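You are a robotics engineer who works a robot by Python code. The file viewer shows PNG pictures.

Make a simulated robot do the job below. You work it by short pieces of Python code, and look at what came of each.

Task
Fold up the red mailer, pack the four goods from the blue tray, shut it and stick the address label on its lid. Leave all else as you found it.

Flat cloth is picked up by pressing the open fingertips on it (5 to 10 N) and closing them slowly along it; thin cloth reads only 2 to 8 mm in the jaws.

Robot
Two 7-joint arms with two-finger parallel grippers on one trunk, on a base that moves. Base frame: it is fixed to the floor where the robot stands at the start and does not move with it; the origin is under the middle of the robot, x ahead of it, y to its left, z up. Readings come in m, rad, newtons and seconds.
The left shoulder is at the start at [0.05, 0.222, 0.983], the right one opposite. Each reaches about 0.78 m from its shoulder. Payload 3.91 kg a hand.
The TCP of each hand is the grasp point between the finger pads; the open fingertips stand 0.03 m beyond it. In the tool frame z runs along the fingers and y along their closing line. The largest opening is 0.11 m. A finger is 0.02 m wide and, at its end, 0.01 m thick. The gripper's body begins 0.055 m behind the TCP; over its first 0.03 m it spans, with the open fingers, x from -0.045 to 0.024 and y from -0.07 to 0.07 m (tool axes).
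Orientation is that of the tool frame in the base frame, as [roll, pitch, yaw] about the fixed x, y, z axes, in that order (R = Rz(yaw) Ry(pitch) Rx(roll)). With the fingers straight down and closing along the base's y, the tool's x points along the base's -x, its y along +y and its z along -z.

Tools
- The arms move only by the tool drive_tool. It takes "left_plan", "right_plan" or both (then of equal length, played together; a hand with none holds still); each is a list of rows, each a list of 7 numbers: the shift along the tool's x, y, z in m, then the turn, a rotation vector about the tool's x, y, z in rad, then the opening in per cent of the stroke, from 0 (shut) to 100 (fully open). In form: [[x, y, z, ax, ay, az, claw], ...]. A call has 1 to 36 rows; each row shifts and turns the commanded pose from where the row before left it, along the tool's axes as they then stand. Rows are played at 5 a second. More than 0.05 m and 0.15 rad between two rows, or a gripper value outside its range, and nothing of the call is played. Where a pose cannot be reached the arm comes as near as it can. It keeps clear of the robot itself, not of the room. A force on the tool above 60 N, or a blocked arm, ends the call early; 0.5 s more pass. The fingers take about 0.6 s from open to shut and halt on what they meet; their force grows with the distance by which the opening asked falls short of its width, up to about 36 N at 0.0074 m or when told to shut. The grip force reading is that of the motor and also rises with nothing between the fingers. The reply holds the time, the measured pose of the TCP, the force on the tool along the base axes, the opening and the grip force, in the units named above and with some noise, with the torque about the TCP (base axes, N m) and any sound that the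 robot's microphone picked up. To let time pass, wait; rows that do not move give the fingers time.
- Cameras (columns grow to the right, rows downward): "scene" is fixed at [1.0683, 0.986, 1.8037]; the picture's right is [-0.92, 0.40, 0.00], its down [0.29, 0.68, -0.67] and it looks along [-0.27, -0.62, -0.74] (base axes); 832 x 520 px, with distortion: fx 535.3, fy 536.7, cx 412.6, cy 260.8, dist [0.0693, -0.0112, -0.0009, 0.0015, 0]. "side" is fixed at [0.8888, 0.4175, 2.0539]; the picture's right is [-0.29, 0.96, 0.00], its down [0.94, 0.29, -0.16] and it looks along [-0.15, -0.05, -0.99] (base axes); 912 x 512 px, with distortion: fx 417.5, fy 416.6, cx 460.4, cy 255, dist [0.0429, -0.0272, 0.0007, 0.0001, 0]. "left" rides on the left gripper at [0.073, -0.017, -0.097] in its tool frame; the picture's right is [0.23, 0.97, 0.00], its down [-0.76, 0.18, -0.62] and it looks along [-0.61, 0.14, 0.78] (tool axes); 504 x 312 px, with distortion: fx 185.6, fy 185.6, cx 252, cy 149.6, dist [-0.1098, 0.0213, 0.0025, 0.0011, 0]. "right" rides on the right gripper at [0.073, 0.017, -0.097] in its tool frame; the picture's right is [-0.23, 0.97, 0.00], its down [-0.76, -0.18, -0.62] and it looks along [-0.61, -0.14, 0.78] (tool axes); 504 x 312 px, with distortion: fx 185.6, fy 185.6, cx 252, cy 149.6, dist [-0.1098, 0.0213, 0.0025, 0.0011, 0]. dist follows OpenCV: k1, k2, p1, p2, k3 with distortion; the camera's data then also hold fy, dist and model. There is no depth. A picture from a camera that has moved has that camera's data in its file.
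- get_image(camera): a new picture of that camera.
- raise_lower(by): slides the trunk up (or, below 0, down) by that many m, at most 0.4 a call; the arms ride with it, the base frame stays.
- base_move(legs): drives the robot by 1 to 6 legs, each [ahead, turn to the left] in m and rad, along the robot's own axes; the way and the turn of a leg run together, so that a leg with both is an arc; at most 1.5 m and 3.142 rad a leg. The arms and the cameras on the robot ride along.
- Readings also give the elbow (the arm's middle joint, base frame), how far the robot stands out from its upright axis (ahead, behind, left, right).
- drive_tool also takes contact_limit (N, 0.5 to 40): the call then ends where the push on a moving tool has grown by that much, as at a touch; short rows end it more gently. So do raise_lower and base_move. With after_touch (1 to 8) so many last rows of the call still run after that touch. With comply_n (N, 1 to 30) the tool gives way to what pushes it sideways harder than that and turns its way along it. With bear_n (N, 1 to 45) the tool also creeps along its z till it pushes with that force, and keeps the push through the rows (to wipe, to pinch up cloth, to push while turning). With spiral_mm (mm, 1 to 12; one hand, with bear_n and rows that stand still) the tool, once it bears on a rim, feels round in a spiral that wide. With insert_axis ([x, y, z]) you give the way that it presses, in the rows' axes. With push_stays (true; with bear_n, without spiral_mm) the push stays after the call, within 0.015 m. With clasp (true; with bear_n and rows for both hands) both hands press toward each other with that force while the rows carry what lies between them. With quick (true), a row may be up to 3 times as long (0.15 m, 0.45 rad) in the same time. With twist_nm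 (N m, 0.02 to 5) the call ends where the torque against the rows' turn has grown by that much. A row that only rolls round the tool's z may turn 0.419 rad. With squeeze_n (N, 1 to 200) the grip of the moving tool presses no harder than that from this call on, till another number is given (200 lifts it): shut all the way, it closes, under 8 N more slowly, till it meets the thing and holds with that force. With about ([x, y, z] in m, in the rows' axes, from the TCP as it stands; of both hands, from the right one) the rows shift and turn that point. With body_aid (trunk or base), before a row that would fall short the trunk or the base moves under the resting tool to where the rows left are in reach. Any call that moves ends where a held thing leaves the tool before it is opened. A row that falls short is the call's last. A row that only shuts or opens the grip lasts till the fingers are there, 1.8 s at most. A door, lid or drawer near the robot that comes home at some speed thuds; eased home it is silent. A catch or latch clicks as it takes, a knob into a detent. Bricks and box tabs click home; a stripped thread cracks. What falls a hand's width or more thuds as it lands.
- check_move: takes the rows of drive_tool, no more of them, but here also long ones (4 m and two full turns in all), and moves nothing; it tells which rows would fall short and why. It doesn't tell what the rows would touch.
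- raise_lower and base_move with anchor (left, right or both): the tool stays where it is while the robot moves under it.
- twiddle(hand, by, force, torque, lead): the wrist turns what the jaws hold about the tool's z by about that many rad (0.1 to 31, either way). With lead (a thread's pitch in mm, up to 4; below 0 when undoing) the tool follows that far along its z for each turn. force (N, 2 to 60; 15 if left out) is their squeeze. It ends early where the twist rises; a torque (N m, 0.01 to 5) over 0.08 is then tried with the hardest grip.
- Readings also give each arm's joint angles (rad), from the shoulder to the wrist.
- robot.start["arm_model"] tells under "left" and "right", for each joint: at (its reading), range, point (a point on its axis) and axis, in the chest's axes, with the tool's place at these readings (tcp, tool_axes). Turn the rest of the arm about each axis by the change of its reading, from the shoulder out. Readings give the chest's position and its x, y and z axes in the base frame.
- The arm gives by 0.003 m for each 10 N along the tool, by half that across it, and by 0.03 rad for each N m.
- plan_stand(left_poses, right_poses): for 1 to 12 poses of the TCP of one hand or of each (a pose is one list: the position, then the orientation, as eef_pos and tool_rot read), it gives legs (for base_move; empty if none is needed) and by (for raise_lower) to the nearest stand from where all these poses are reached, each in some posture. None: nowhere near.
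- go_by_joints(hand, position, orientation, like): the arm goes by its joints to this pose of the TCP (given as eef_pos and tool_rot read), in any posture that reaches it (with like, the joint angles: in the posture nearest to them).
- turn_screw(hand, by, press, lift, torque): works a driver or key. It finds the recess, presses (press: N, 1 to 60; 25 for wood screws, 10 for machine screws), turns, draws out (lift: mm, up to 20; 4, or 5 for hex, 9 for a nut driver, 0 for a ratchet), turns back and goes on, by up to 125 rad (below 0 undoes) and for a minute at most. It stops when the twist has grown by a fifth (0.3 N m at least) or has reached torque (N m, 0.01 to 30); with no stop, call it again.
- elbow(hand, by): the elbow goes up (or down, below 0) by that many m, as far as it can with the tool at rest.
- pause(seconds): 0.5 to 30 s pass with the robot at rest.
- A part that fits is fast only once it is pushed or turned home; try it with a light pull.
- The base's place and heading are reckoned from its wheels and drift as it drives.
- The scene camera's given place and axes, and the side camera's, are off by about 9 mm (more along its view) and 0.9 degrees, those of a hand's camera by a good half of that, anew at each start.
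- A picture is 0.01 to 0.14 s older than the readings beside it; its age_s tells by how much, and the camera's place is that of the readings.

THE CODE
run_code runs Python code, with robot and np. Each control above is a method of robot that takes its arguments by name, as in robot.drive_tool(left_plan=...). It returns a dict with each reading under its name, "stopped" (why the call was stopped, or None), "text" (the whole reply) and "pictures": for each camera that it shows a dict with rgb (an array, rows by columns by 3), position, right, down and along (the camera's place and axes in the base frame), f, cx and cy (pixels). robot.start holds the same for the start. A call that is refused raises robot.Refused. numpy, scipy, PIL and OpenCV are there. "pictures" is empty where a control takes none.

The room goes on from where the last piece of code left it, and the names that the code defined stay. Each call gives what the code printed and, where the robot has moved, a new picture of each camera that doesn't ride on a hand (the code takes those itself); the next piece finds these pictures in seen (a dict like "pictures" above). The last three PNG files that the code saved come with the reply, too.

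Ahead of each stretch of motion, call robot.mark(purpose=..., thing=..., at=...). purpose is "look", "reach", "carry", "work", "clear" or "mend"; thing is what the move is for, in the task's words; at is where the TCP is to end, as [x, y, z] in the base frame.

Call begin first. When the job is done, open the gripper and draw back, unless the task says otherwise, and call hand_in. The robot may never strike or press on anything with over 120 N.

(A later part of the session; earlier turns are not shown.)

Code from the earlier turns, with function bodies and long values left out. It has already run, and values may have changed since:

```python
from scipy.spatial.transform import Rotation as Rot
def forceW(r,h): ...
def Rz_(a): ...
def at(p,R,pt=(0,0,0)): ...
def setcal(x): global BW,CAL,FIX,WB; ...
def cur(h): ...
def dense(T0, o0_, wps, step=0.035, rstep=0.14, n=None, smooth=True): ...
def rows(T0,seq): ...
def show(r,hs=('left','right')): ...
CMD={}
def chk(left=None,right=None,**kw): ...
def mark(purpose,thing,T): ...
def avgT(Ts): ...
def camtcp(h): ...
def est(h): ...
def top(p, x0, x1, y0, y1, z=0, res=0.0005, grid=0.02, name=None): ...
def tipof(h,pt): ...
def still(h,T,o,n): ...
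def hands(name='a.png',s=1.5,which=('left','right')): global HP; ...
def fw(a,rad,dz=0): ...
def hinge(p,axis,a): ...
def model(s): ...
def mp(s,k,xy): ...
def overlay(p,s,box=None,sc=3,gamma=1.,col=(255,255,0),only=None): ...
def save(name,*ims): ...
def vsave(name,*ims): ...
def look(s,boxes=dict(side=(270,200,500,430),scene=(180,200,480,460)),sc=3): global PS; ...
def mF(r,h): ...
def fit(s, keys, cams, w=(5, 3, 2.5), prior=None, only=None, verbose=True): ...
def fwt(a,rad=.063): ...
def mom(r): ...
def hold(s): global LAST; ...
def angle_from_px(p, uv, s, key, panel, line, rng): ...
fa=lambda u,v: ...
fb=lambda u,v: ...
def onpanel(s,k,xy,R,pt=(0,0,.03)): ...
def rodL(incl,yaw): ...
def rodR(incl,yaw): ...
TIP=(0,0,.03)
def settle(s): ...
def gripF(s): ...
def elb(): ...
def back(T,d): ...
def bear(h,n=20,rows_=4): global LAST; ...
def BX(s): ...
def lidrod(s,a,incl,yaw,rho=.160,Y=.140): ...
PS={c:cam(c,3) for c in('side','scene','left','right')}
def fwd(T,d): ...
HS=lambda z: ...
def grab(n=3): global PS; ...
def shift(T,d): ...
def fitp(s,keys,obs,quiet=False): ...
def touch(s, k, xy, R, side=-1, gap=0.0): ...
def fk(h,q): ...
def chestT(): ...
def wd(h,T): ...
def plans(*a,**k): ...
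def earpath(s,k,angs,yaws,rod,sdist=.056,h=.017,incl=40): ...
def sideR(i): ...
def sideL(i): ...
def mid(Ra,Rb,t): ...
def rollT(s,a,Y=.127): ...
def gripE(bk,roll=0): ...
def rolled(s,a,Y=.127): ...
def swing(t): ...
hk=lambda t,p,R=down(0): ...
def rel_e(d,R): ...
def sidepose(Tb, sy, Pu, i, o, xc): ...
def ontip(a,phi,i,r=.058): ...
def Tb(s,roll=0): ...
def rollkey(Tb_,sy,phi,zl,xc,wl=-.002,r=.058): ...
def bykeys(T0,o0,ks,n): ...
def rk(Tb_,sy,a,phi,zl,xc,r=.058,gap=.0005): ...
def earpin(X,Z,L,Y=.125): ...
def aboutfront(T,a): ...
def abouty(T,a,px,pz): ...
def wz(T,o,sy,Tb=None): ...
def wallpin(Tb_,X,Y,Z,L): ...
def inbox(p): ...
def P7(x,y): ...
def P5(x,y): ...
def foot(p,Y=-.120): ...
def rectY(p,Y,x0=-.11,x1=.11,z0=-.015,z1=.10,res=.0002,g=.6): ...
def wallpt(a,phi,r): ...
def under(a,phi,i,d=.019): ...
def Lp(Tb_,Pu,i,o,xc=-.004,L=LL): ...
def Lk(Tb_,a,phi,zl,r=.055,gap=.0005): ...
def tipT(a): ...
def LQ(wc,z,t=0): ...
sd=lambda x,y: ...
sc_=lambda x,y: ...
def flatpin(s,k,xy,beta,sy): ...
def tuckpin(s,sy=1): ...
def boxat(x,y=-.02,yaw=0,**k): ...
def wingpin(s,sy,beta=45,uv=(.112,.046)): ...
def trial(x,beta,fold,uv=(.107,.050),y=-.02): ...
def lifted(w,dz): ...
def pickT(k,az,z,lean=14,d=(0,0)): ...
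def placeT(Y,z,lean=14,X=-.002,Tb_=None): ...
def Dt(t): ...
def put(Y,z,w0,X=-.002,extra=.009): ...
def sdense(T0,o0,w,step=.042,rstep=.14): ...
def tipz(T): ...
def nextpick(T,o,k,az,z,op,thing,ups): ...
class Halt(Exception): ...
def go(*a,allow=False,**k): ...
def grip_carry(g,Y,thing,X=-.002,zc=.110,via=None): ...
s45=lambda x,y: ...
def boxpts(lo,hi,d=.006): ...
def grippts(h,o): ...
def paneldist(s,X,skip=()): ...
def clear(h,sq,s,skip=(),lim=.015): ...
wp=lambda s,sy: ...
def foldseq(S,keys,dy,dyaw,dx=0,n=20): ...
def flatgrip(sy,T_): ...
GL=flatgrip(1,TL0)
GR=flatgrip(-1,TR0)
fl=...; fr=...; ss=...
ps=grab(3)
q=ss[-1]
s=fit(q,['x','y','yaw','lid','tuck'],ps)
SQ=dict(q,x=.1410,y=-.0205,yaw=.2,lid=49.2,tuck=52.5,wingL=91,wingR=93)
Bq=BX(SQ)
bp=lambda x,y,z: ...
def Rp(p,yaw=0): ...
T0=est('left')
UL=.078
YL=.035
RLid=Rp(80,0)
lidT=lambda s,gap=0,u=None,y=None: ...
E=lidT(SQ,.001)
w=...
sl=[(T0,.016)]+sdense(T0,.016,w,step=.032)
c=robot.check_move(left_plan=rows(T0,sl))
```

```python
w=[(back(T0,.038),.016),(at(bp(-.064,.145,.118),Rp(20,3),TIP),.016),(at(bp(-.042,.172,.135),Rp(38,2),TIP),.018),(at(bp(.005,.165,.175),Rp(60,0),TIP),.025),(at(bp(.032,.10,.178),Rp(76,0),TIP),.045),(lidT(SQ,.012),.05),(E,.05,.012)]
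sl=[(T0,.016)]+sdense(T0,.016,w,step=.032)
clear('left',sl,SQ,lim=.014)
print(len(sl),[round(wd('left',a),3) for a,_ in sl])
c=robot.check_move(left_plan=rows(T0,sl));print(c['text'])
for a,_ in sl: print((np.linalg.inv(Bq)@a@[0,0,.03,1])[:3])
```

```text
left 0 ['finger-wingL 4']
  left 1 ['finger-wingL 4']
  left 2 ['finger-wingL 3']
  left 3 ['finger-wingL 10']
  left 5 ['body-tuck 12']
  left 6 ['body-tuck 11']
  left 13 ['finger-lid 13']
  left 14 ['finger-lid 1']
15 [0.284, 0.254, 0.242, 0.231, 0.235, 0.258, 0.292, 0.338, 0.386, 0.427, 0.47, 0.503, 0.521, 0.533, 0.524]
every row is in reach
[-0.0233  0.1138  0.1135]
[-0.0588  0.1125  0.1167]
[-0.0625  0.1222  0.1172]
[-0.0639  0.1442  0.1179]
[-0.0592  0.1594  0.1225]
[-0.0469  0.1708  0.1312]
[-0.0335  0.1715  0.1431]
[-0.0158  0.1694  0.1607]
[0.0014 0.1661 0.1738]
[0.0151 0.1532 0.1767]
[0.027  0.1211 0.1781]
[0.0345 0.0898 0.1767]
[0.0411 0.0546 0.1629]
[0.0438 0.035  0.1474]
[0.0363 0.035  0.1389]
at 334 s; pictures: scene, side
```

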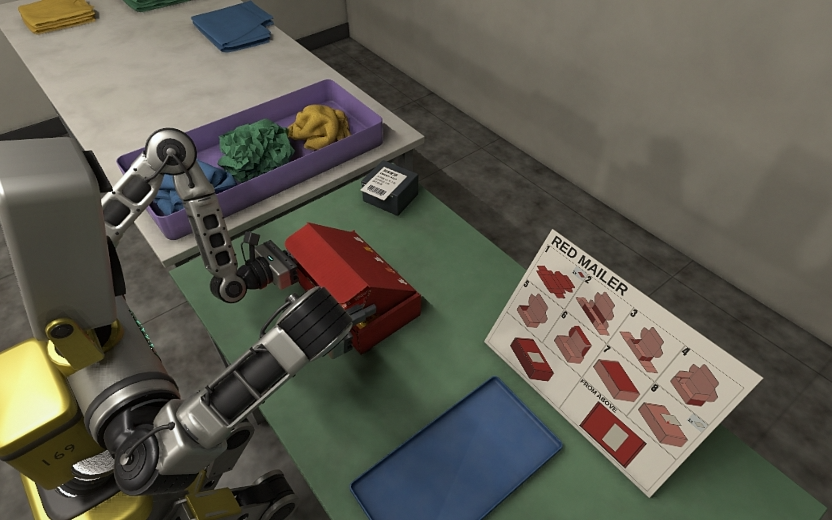

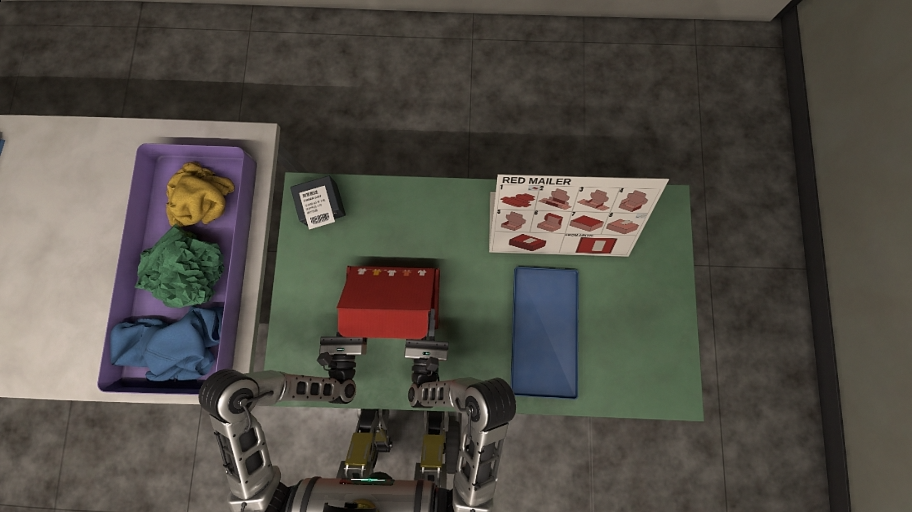

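```python
w=[(at(bp(-.072,.141,.117),Rp(20,5),TIP),.016),(at(bp(-.045,.174,.135),Rp(38,2),TIP),.018),(at(bp(.005,.167,.175),Rp(60,0),TIP),.025),(at(bp(.034,.10,.178),Rp(76,0),TIP),.045),(lidT(SQ,.007),.05,.026)]
A=back(T0,.047)
sl=[(T0,.016),(back(T0,.028),.016),(A,.016)]+sdense(A,.016,w,step=.032)
clear('left',sl,SQ,lim=.012)
print(len(sl),[round(wd('left',a),3) for a,_ in sl])
c=robot.check_move(left_plan=rows(T0,sl));print(c['text'])
assert 'every row' in c['text']
mark('reach','top of the mailer lid',sl[-1][0])
try:
    r=go(left=sl,raw=True,start={'left':T0});show(r)
except Halt as e: print('HALT',e)
ps=grab(3)
s=fit(SQ,['x','y','yaw','lid','tuck'],ps)
save('a.png',overlay(PS['left'],s,None,2.5,gamma=.7))
save('b.png',overlay(PS['scene'],s,(250,160,500,400),4,gamma=.7))
for ss_ in(SQ,s):
    D=np.linalg.inv(model(ss_)['lid'][0]);P=grippts('left',.05)['finger'];E_=est('left');X=(D@E_@np.c_[P,np.ones(len(P))].T).T;print('gap',(-X[:,2]).min()-.00125)
```

```text
left 0 ['finger-wingL 4']
  left 1 ['finger-wingL 4']
  left 2 ['finger-wingL 11']
  left 3 ['finger-wingL 10']
  left 15 ['finger-lid 7']
16 [0.284, 0.26, 0.245, 0.234, 0.228, 0.233, 0.255, 0.29, 0.335, 0.382, 0.423, 0.464, 0.499, 0.511, 0.521, 0.529]
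every row is in reach
t 339.2 stopped: None {"left joints allow a turn about the tool's z of": [3.84, -2.269], 'stops so far': '2, the hardest at 82 N'}
  left p [0.1748 0.0171 0.1715] z [ 0.172  0.002 -0.985] F [0.6 0.3 0.7] M [ 0.03  0.01 -0.02] op 0.0499 0.0 q [ 2.04  0.1  -2.01  1.04 -1.1   1.39  0.82] 
   err left [-1.2047  2.4901 -1.3638] mm 0.54 deg; rows 16
t 339.2 stopped: None {"left joints allow a turn about the tool's z of": [3.84, -2.269], 'stops so far': '2, the hardest at 82 N'}
  left p [0.1748 0.0171 0.1715] z [ 0.172  0.002 -0.985] F [0.6 0.3 0.7] M [ 0.03  0.01 -0.02] op 0.0499 0.0 q [ 2.04  0.1  -2.01  1.04 -1.1   1.39  0.82] 
  right p [ 0.083  -0.1319  0.1208] z [ 0.994 -0.028 -0.11 ] F [-1.  -1.9  3.7] M [ 0.07 -0.16  0.06] op 0.0019 35.7 q [ 2.14  0.16 -2.56  2.3  -2.87  1.66  2.65] 
[33, 172, 97, 137] {'x': (0.1418, 0.0002), 'y': (-0.0213, 0.0002), 'yaw': (-0.4693, 0.0978), 'lid': (50.7104, 0.1408), 'tuck': (56.0333, 0.9762)}
gap 0.005019757672608657
gap 0.0066997774267344825
at 339 s; pictures: scene, side, a.png, b.png
```

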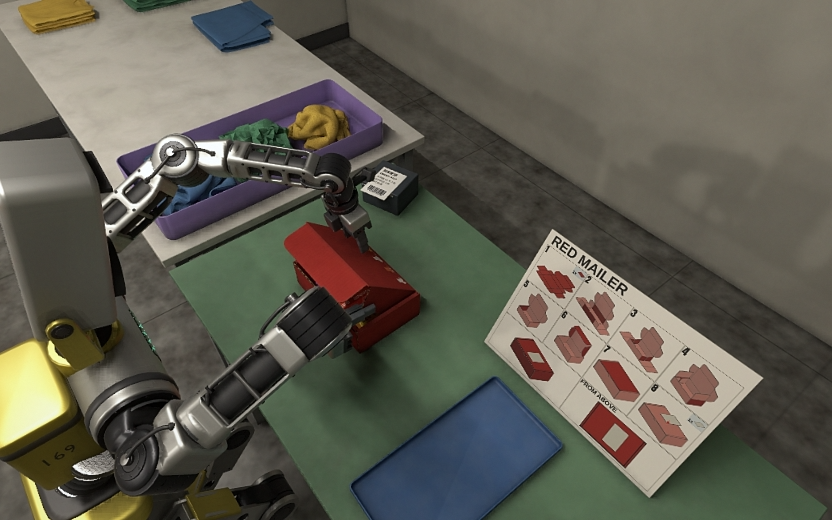

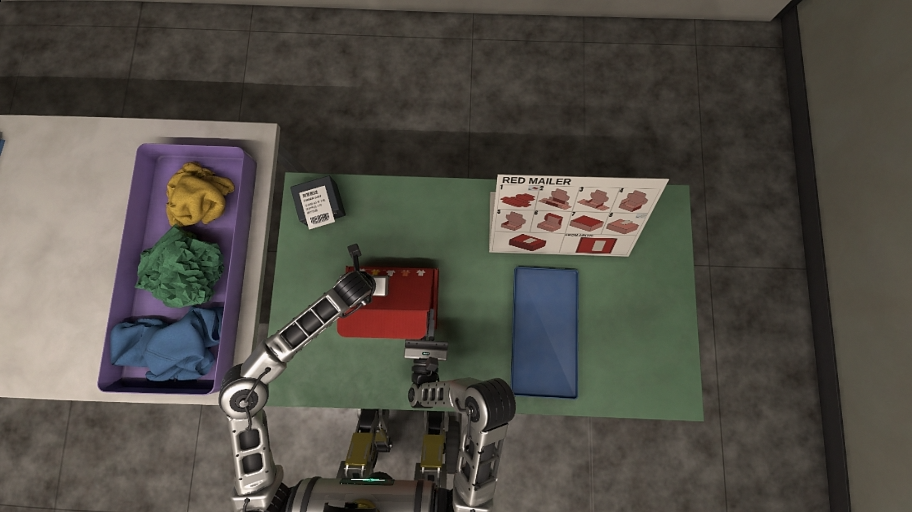

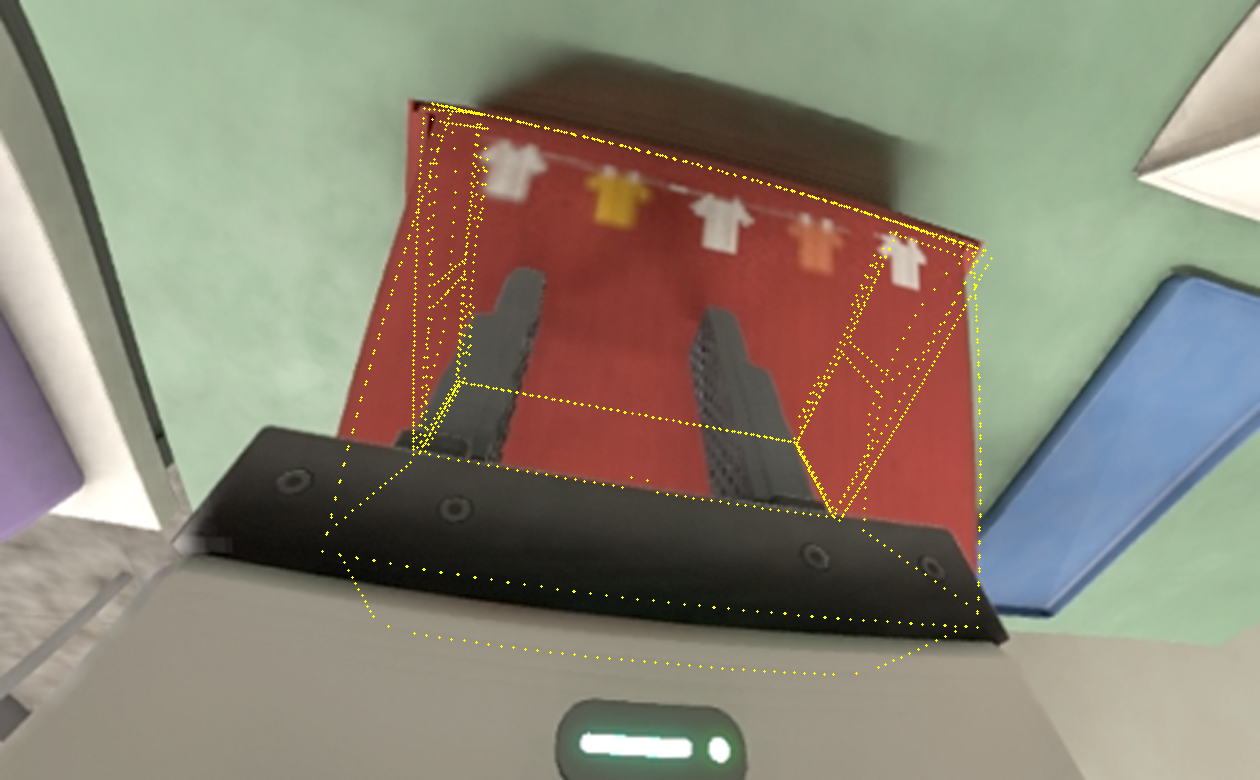

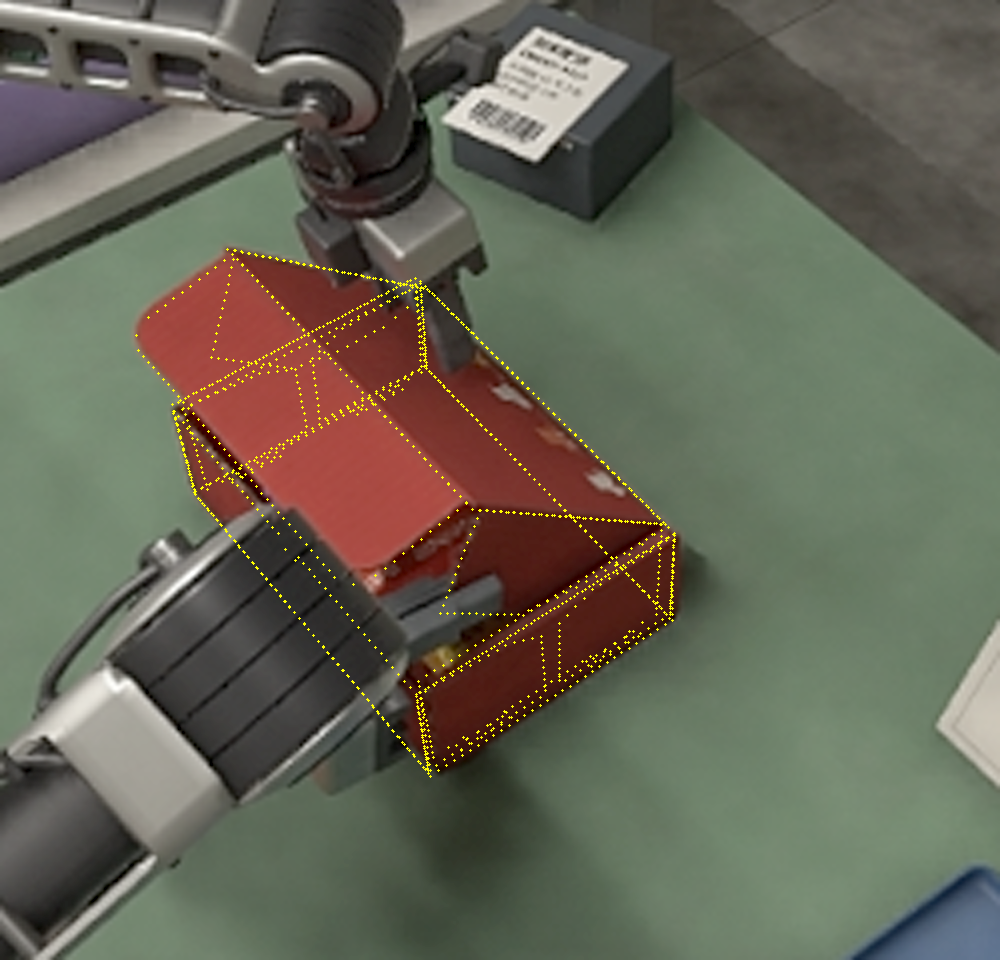

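```python
SQ=dict(SQ,x=.1412,y=-.0195,yaw=-.2,lid=49.8,tuck=53,wingL=91,wingR=91)
Bq=BX(SQ)
TL0=est('left');TR0=est('right');print(np.linalg.inv(Bq)@TR0@[0,0,.03,1])
YT=0.012
tuckT=lambda s,l,p,gap=0:touch(s,'tuck',(.325+l,YT),Rp(p),-1,gap)
A=back(TR0,.047);LID1=60.
s1=dict(SQ,lid=LID1)
w=[(at(bp(-.108,-.07,.135),Rp(18),TIP),.006),(at(bp(-.140,-.025,.165),Rp(33),TIP),0),(at(bp(-.128,.005,.178),Rp(44),TIP),0),(tuckT(s1,.047,46,.004),0,.02)]
sr=[(TR0,0),(TR0,.016),(back(TR0,.028),.016),(A,.016)]+sdense(A,.016,w,step=.03)
N=len(sr);li=np.interp(np.arange(N),[0,7,N-1],[SQ['lid'],SQ['lid'],LID1]);sts=[dict(SQ,lid=l) for l in li]
sl=[(lidT(q_,-.001),.05) for q_ in sts]
clear('right',sr,sts,lim=.014);clear('left',sl[::4],sts[::4],lim=.014)
print(N,[round(wd('right',a),3) for a,_ in sr])
for (a,_),l in zip(sr,li): print((np.linalg.inv(Bq)@a@[0,0,.03,1])[:3],round(l,1))
# sweep
th=np.linspace(53,107,9)[1:];sw=[dict(SQ,lid=np.interp(t,[53,85,107],[LID1,60.5,62.5]),tuck=t) for t in th]
swr=[(tuckT(q_,.047,np.interp(q_['tuck'],[53,107],[46,20]),-.001),0) for q_ in sw];swl=[(lidT(q_,-.001),.05) for q_ in sw]
print('sweep');clear('right',swr,sw,skip=('tuck',),lim=.02);clear('right',swr,sw,lim=.004)
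for q_ in sw: print(round(q_['tuck']),round(q_['lid'],1),(np.linalg.inv(Bq)@np.r_[mp(q_,'tuck',(.3975,0)),1])[:3])
print([round(wd('right',a),3) for a,_ in swr])
c=robot.check_move(left_plan=rows(TL0,sl+swl),right_plan=rows(TR0,sr+swr));print(c['text'])
```

```text
[-0.0283 -0.1136  0.1171  1.    ]
  right 0 ['finger-wingR 1']
  right 1 ['finger-wingR 4']
  right 2 ['finger-wingR 4']
  right 11 ['finger-tuck 4']
  left 0 ['finger-lid -1']
  left 1 ['finger-lid -1']
  left 2 ['finger-lid -1']
12 [0.276, 0.276, 0.253, 0.237, 0.227, 0.225, 0.229, 0.244, 0.274, 0.312, 0.324, 0.334]
[-0.0283 -0.1136  0.1171] 49.8
[-0.0283 -0.1136  0.1171] 49.8
[-0.0562 -0.1129  0.1201] 49.8
[-0.075  -0.1125  0.1222] 49.8
[-0.0919 -0.0913  0.1271] 49.8
[-0.1073 -0.071   0.1346] 49.8
[-0.1237 -0.052   0.1459] 49.8
[-0.1375 -0.0335  0.1598] 49.8
[-0.138  -0.0124  0.1715] 52.4
[-0.1276  0.0052  0.178 ] 54.9
[-0.1147  0.0101  0.1727] 57.4
[-0.0995  0.012   0.156 ] 60.0
sweep
  right 0 ['finger-tuck -1']
  right 1 ['finger-tuck -1']
  right 2 ['finger-tuck -1']
  right 3 ['finger-tuck -1']
  right 4 ['finger-tuck -1']
  right 5 ['finger-tuck -1']
  right 6 ['finger-tuck -1']
  right 7 ['finger-tuck -1']
60 60.1 [-0.1164 -0.      0.1299]
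66 60.2 [-0.112   0.      0.1223]
73 60.3 [-0.1068 -0.      0.1152]
80 60.4 [-0.1008  0.      0.1089]
87 60.7 [-0.0941  0.      0.1029]
94 61.3 [-0.087  -0.      0.0966]
100 61.9 [-0.0794  0.      0.0914]
107 62.5 [-0.0713 -0.      0.0874]
[0.327, 0.321, 0.317, 0.314, 0.313, 0.313, 0.314, 0.316]
every row is in reach
at 339 s; pictures: scene, side
```

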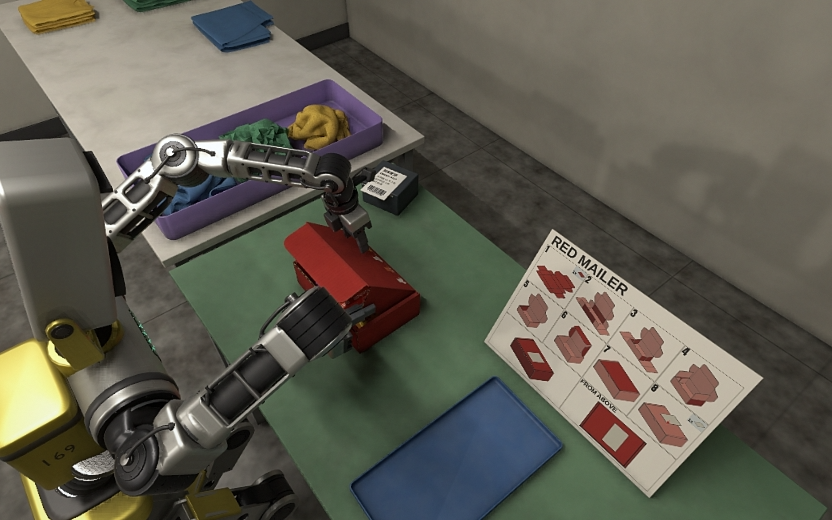

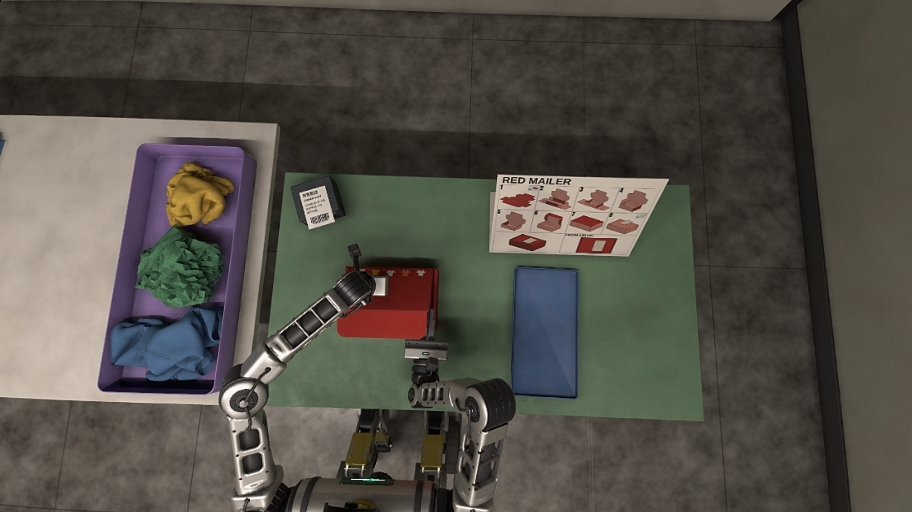

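```python
try:
    mark('work','lid of the mailer',sl[-1][0])
    r=go(left=sl[:1],raw=True,start={'left':TL0})
    print(forceW(r,'right'))
    mark('reach','tuck flap of the mailer',sr[-1][0])
    r=go(left=sl[1:],right=sr[1:],raw=True,start={'left':sl[0][0],'right':TR0})
except Halt as e: print('HALT',e)
ps=grab(3)
s=fit(sts[-1],['x','y','yaw','lid','tuck'],ps)
save('a.png',overlay(PS['right'],s,None,2.5,gamma=.7))
save('b.png',overlay(PS['scene'],s,(250,160,500,400),4,gamma=.7))
def gapto(h,s,k,o):
    D=np.linalg.inv(model(s)[k][0]);P=grippts(h,o)['finger'];X=(D@est(h)@np.c_[P,np.ones(len(P))].T).T;i=np.argmax(X[:,2]);return (-X[i,2]-.00125).round(4),X[i,:2].round(4)
for ss_ in(sts[-1],s): print(gapto('left',ss_,'lid',.05),gapto('right',ss_,'tuck',0))
```

```text
t 340.0 stopped: None {"left joints allow a turn about the tool's z of": [3.84, -2.269], 'stops so far': '2, the hardest at 82 N'}
  left p [0.1708 0.0152 0.1667] z [ 0.172  0.001 -0.985] F [ 1.6 -0.2  1.1] M [-0.07 -0.03  0.04] op 0.0499 0.0 q [ 2.04  0.11 -2.01  1.07 -1.11  1.37  0.85] 
   err left [ 0.395  -0.2113  0.3279] mm 0.13 deg; rows 1
[-0.285  -0.5374  2.5   ]
t 342.8 stopped: None {"left joints allow a turn about the tool's z of": [3.84, -2.269], "right joints allow a turn about the tool's z of": [1.396, -4.887], 'stops so far': '2, the hardest at 82 N'}
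  left p [0.1633 0.0142 0.1548] z [ 0.177 -0.001 -0.984] F [2.8 0.8 3.4] M [-0.09 -0.03  0.02] op 0.0499 0.0 q [ 2.04  0.13 -2.02  1.16 -1.13  1.33  0.9 ] 
  right p [ 0.0225 -0.0064  0.1771] z [ 0.691 -0.008 -0.723] F [-0.5 -0.3  0.3] M [ 0.01 -0.    0.02] op 0.0001 27.1 q [ 2.23  0.17 -1.86  2.06 -1.81  1.35  1.94] 
   err left [ 3.0375 -1.221  -0.3238] mm 0.22 deg; rows 11
   err right [ 1.6379  0.6612 -0.5492] mm 0.61 deg; rows 11
[32, 130, 86, 130] {'x': (0.1384, 0.0002), 'y': (-0.0209, 0.0002), 'yaw': (0.0248, 0.0892), 'lid': (58.9306, 0.085), 'tuck': (54.0478, 0.6279)}
(np.float64(0.0004), array([ 0.2445, -0.0008])) (np.float64(0.0036), array([0.3802, 0.0226]))
(np.float64(0.0004), array([0.2422, 0.0006])) (np.float64(0.0007), array([0.38  , 0.0244]))
at 343 s; pictures: scene, side, a.png, b.png
```

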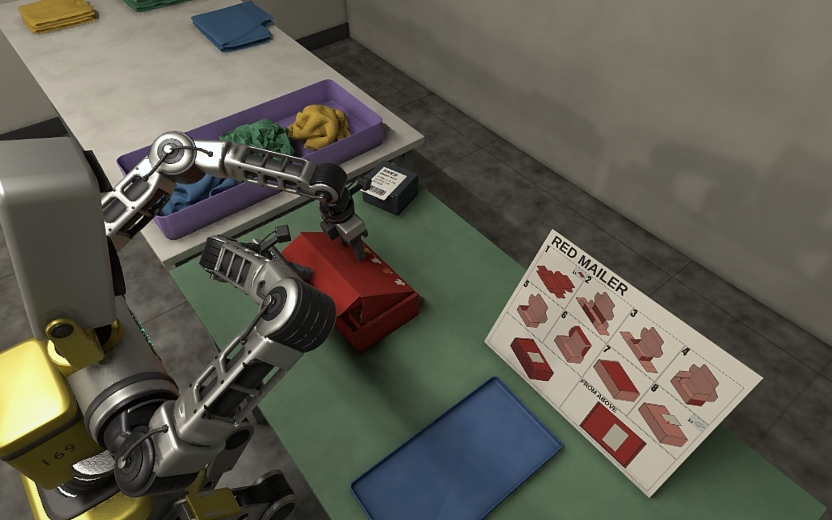

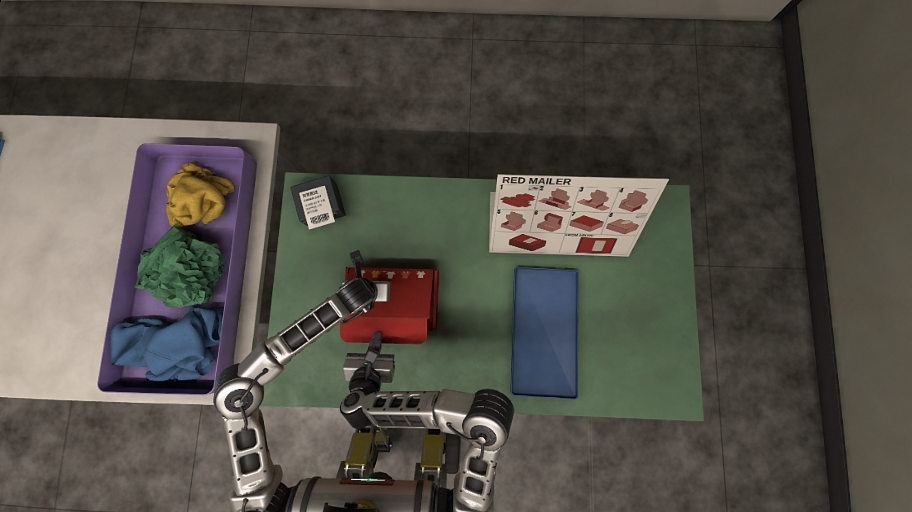

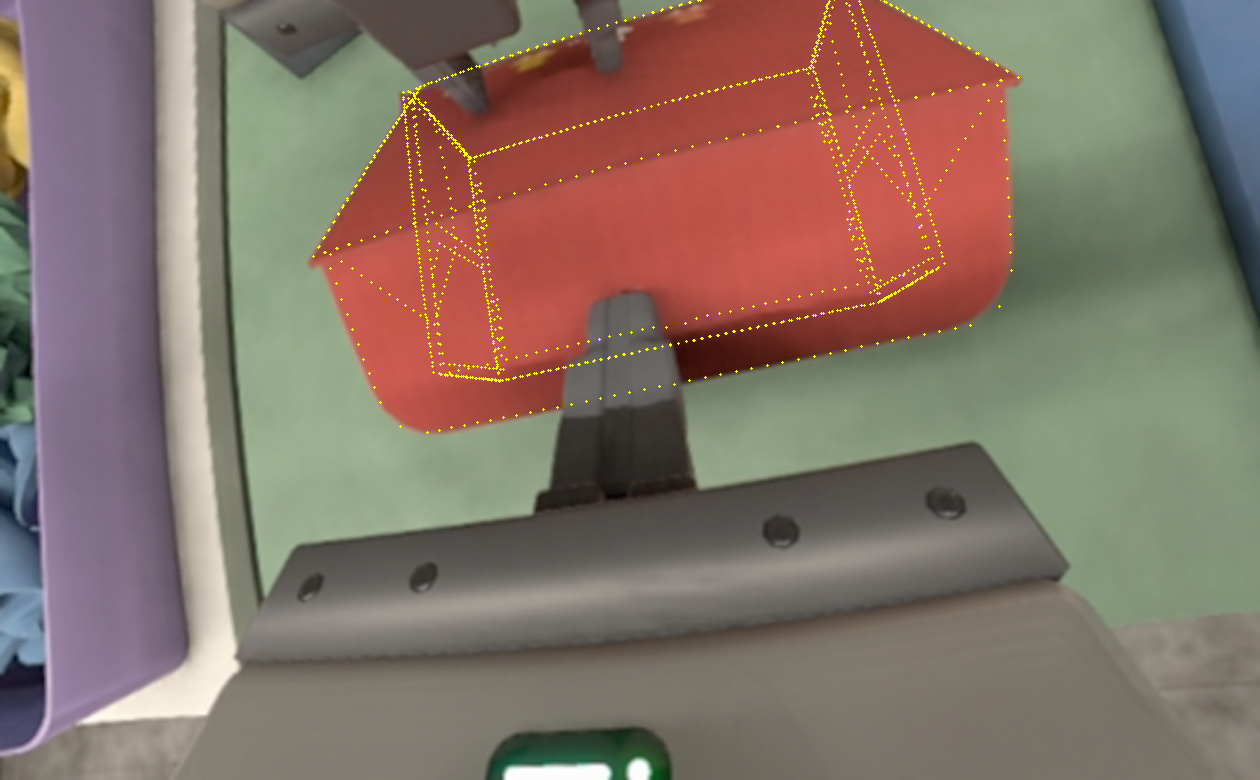

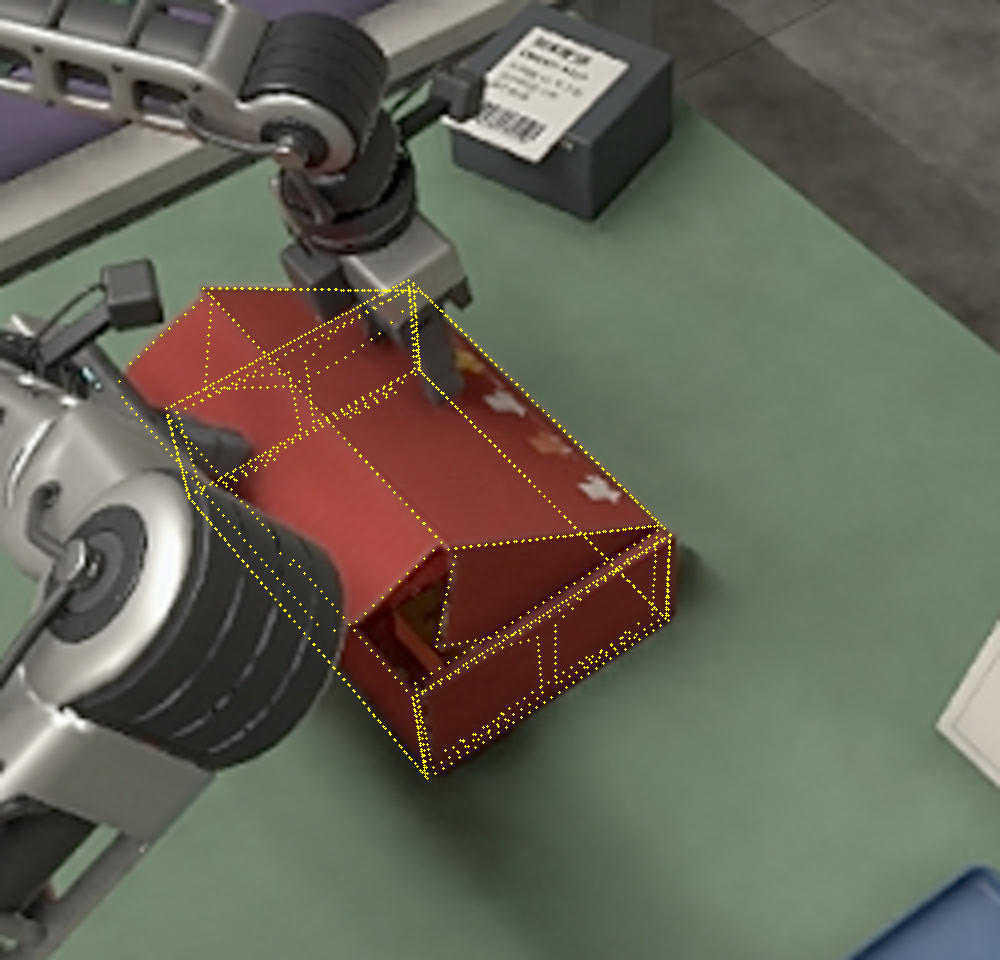

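```python
SQ=dict(SQ,x=.1386,y=-.0198,yaw=0,lid=59,tuck=54);Bq=BX(SQ)
TL0=est('left');TR0=est('right')
th=np.linspace(54,106,9)[1:];sw=[dict(SQ,lid=np.interp(t,[54,85,106],[59,59.8,62]),tuck=t) for t in th]
swr=[(tuckT(q_,.047,np.interp(q_['tuck'],[54,106],[46,20]),-.001),0) for q_ in sw]
swl=[(shift(TL0,lidT(q_)[:3,3]-lidT(SQ)[:3,3]),.05) for q_ in sw]
mark('work','tuck flap of the mailer',swr[-1][0])
try:
    r=go(left=swl,right=swr,raw=True,start={'left':TL0,'right':TR0})
except Halt as e: print('HALT',e)
ps=grab(3)
s=fit(sw[-1],['x','y','yaw','lid','tuck'],ps)
save('a.png',overlay(PS['right'],s,None,2.5,gamma=.7))
save('c.png',overlay(PS['right'],None,None,2.5,gamma=.7))
save('b.png',overlay(PS['scene'],s,(290,200,450,370),6,gamma=.7))
for ss_ in(sw[-1],s): print(gapto('left',ss_,'lid',.05),gapto('right',ss_,'tuck',0),(np.linalg.inv(BX(ss_))@np.r_[mp(ss_,'tuck',(.3975,0)),1])[:3])
```

```text
t 344.9 stopped: None {"left joints allow a turn about the tool's z of": [3.84, -2.269], "right joints allow a turn about the tool's z of": [1.047, -1.571], 'stops so far': '2, the hardest at 82 N'}
  left p [0.16   0.0138 0.1513] z [ 0.176  0.001 -0.984] F [3.2 0.1 2. ] M [ 0.03 -0.03 -0.03] op 0.0499 0.2 q [ 2.04  0.13 -2.03  1.17 -1.13  1.32  0.91] 
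  right p [ 0.04   -0.0072  0.124 ] z [ 0.938  0.007 -0.345] F [-2.7  0.4  1.2] M [-0.02 -0.03 -0.02] op 0.0001 27.6 q [ 2.13 -0.05 -2.16  2.16 -2.41  1.57  2.43] 
   err left [-0.1112 -0.805   0.0353] mm 0.11 deg; rows 8
   err right [-2.5056  0.6083 -0.4911] mm 0.49 deg; rows 8
[4, 193, 111, 258] {'x': (0.1472, 0.0002), 'y': (-0.0209, 0.0003), 'yaw': (-0.1564, 0.096), 'lid': (64.7545, 0.1316), 'tuck': (92.6543, 1.0629)}
(np.float64(0.0006), array([ 0.243 , -0.0009])) (np.float64(0.0007), array([0.3628, 0.0027])) [-0.0724  0.      0.089 ]
(np.float64(0.0006), array([0.2505, 0.0002])) (np.float64(-0.0004), array([0.3781, 0.0036])) [-0.0888  0.      0.0865]
at 345 s; pictures: scene, side, a.png, c.png, b.png
```

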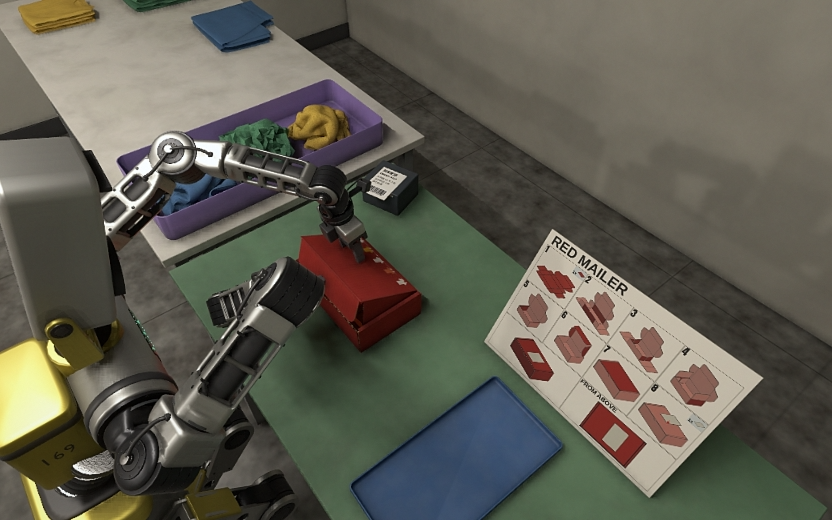

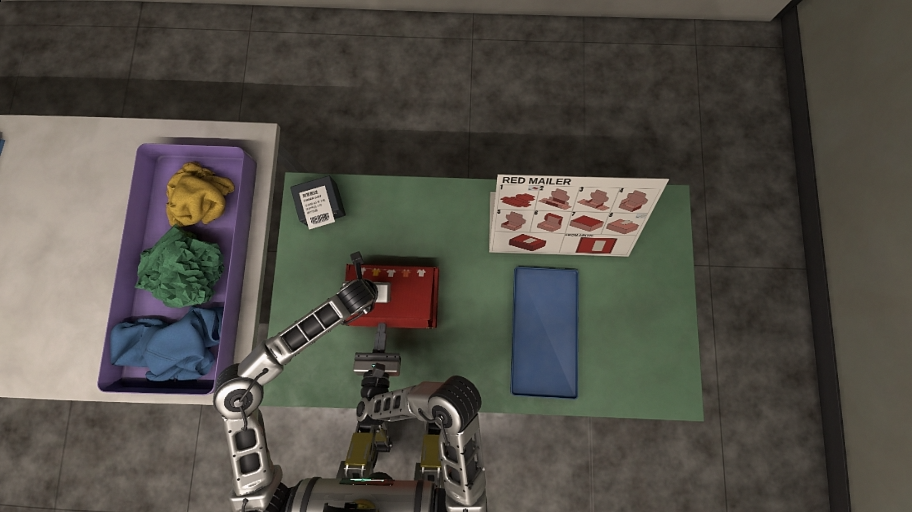

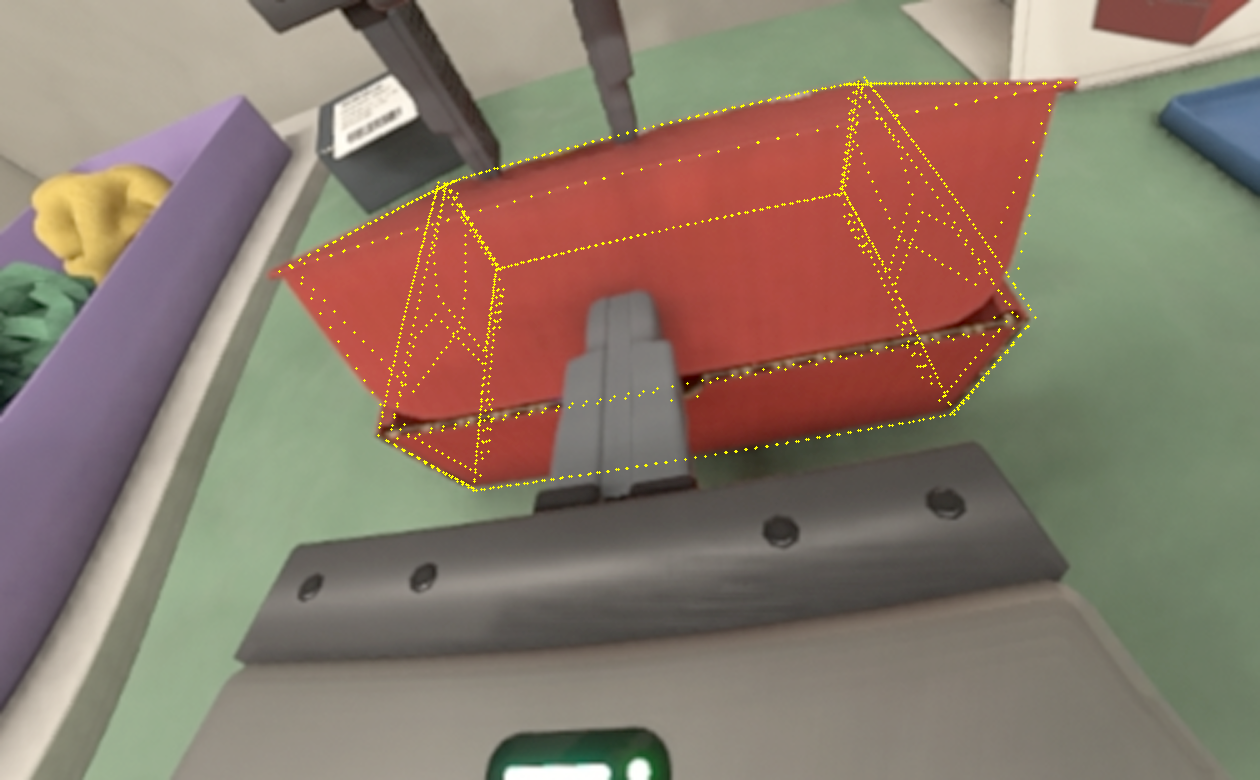

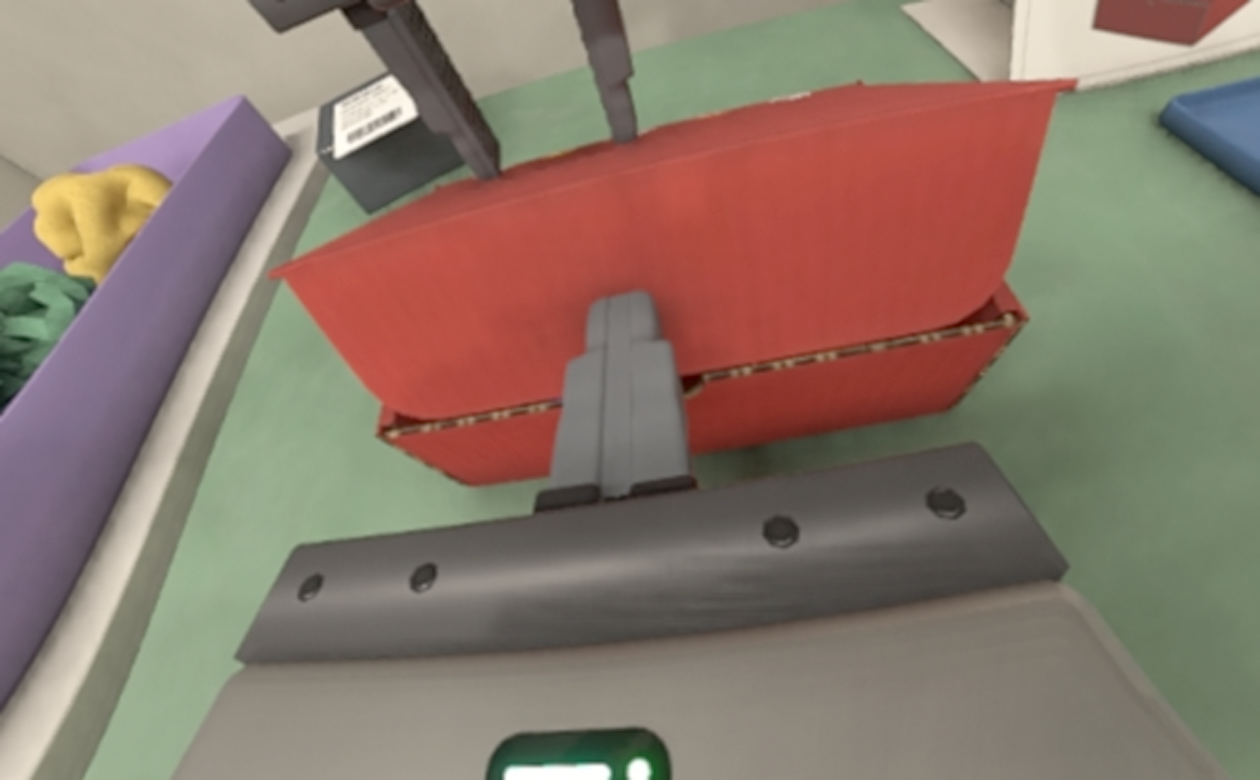

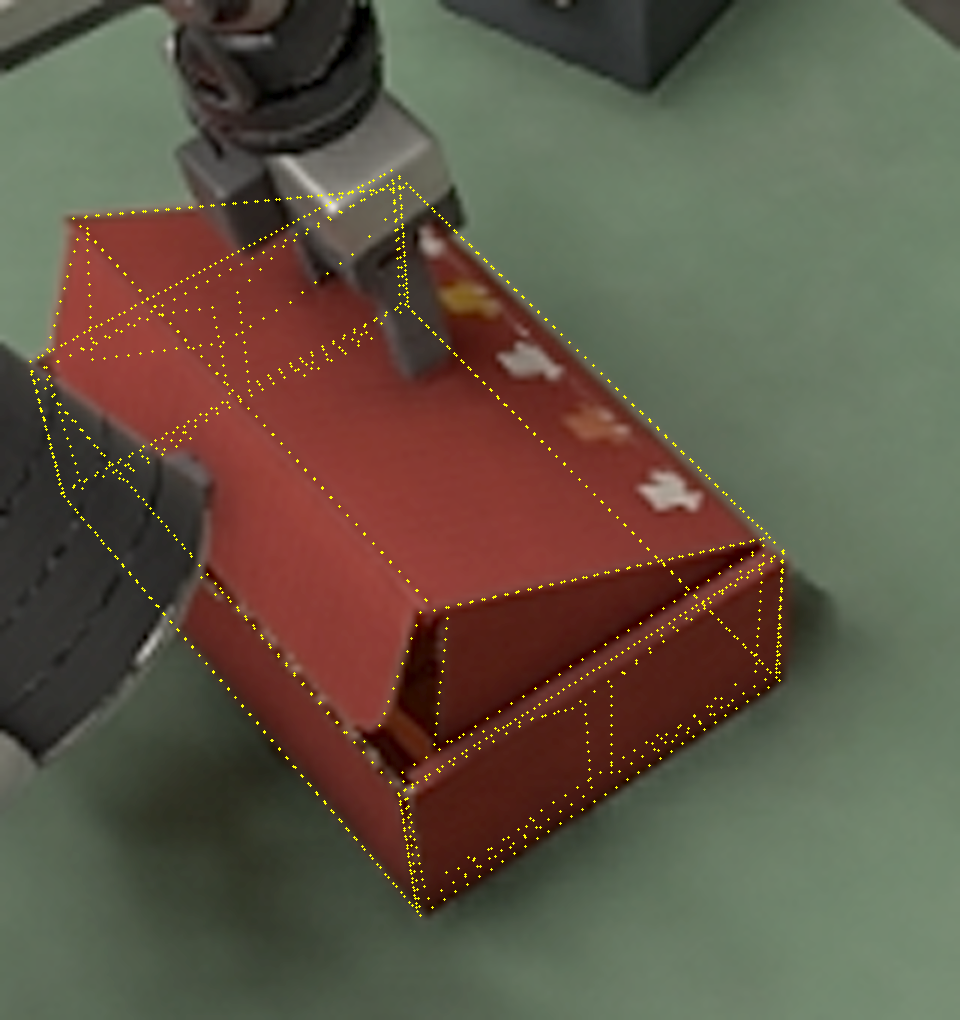

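```python
s=fit(s,['x','y','yaw','lid','tuck'],ps,w=(3,2.5))
s2=fit(s,['x','y','z','pitch','yaw','lid','tuck','back','front'],ps,w=(3,2.5))
s3=fit(s,['x','y','yaw','lid','tuck'],ps[3:],w=(3,2.5))
for ss_ in(s,s2,s3): print(gapto('left',ss_,'lid',.05),gapto('right',ss_,'tuck',0),(np.linalg.inv(BX(ss_))@np.r_[mp(ss_,'tuck',(.3975,0)),1])[:3],(np.linalg.inv(BX(ss_))@np.r_[mp(ss_,'front',(-.1615,0)),1])[:3])
save('a.png',overlay(PS['left'],s,None,2.5,gamma=.7))
save('b.png',overlay(PS['scene'],None,(330,280,410,360),12,gamma=.6))
```

```text
[5, 186, 117, 252] {'x': (0.1474, 0.0002), 'y': (-0.0207, 0.0003), 'yaw': (-0.1966, 0.0955), 'lid': (64.8263, 0.1379), 'tuck': (92.7002, 1.0413)}
[7, 177, 114, 265] {'x': (0.1503, 0.0003), 'y': (-0.02, 0.0002), 'z': (-0.0028, 0.0004), 'pitch': (-1.4237, 0.3092), 'yaw': (-0.2183, 0.0931), 'lid': (60.6977, 0.2918), 'tuck': (95.2039, 0.9128), 'back': (90.3682, 0.2193), 'front': (88.4001, 0.4667)}
[242] {'x': (0.1484, 0.0002), 'y': (-0.0189, 0.0003), 'yaw': (-0.1904, 0.1335), 'lid': (64.7586, 0.1281), 'tuck': (91.2292, 1.2482)}
(np.float64(0.0006), array([0.2506, 0.0001])) (np.float64(-0.0002), array([0.378 , 0.0034])) [-0.0887 -0.      0.0862] [-0.0857 -0.      0.0785]
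(np.float64(0.0011), array([ 0.2494, -0.0007])) (np.float64(0.0004), array([0.3784, 0.0026])) [-0.0905 -0.      0.0862] [-0.0885  0.      0.0735]
(np.float64(0.0001), array([ 0.2515, -0.0018])) (np.float64(-0.0007), array([0.3786, 0.0016])) [-0.0904 -0.      0.0872] [-0.0857  0.      0.0785]
at 345 s; pictures: a.png, b.png
```

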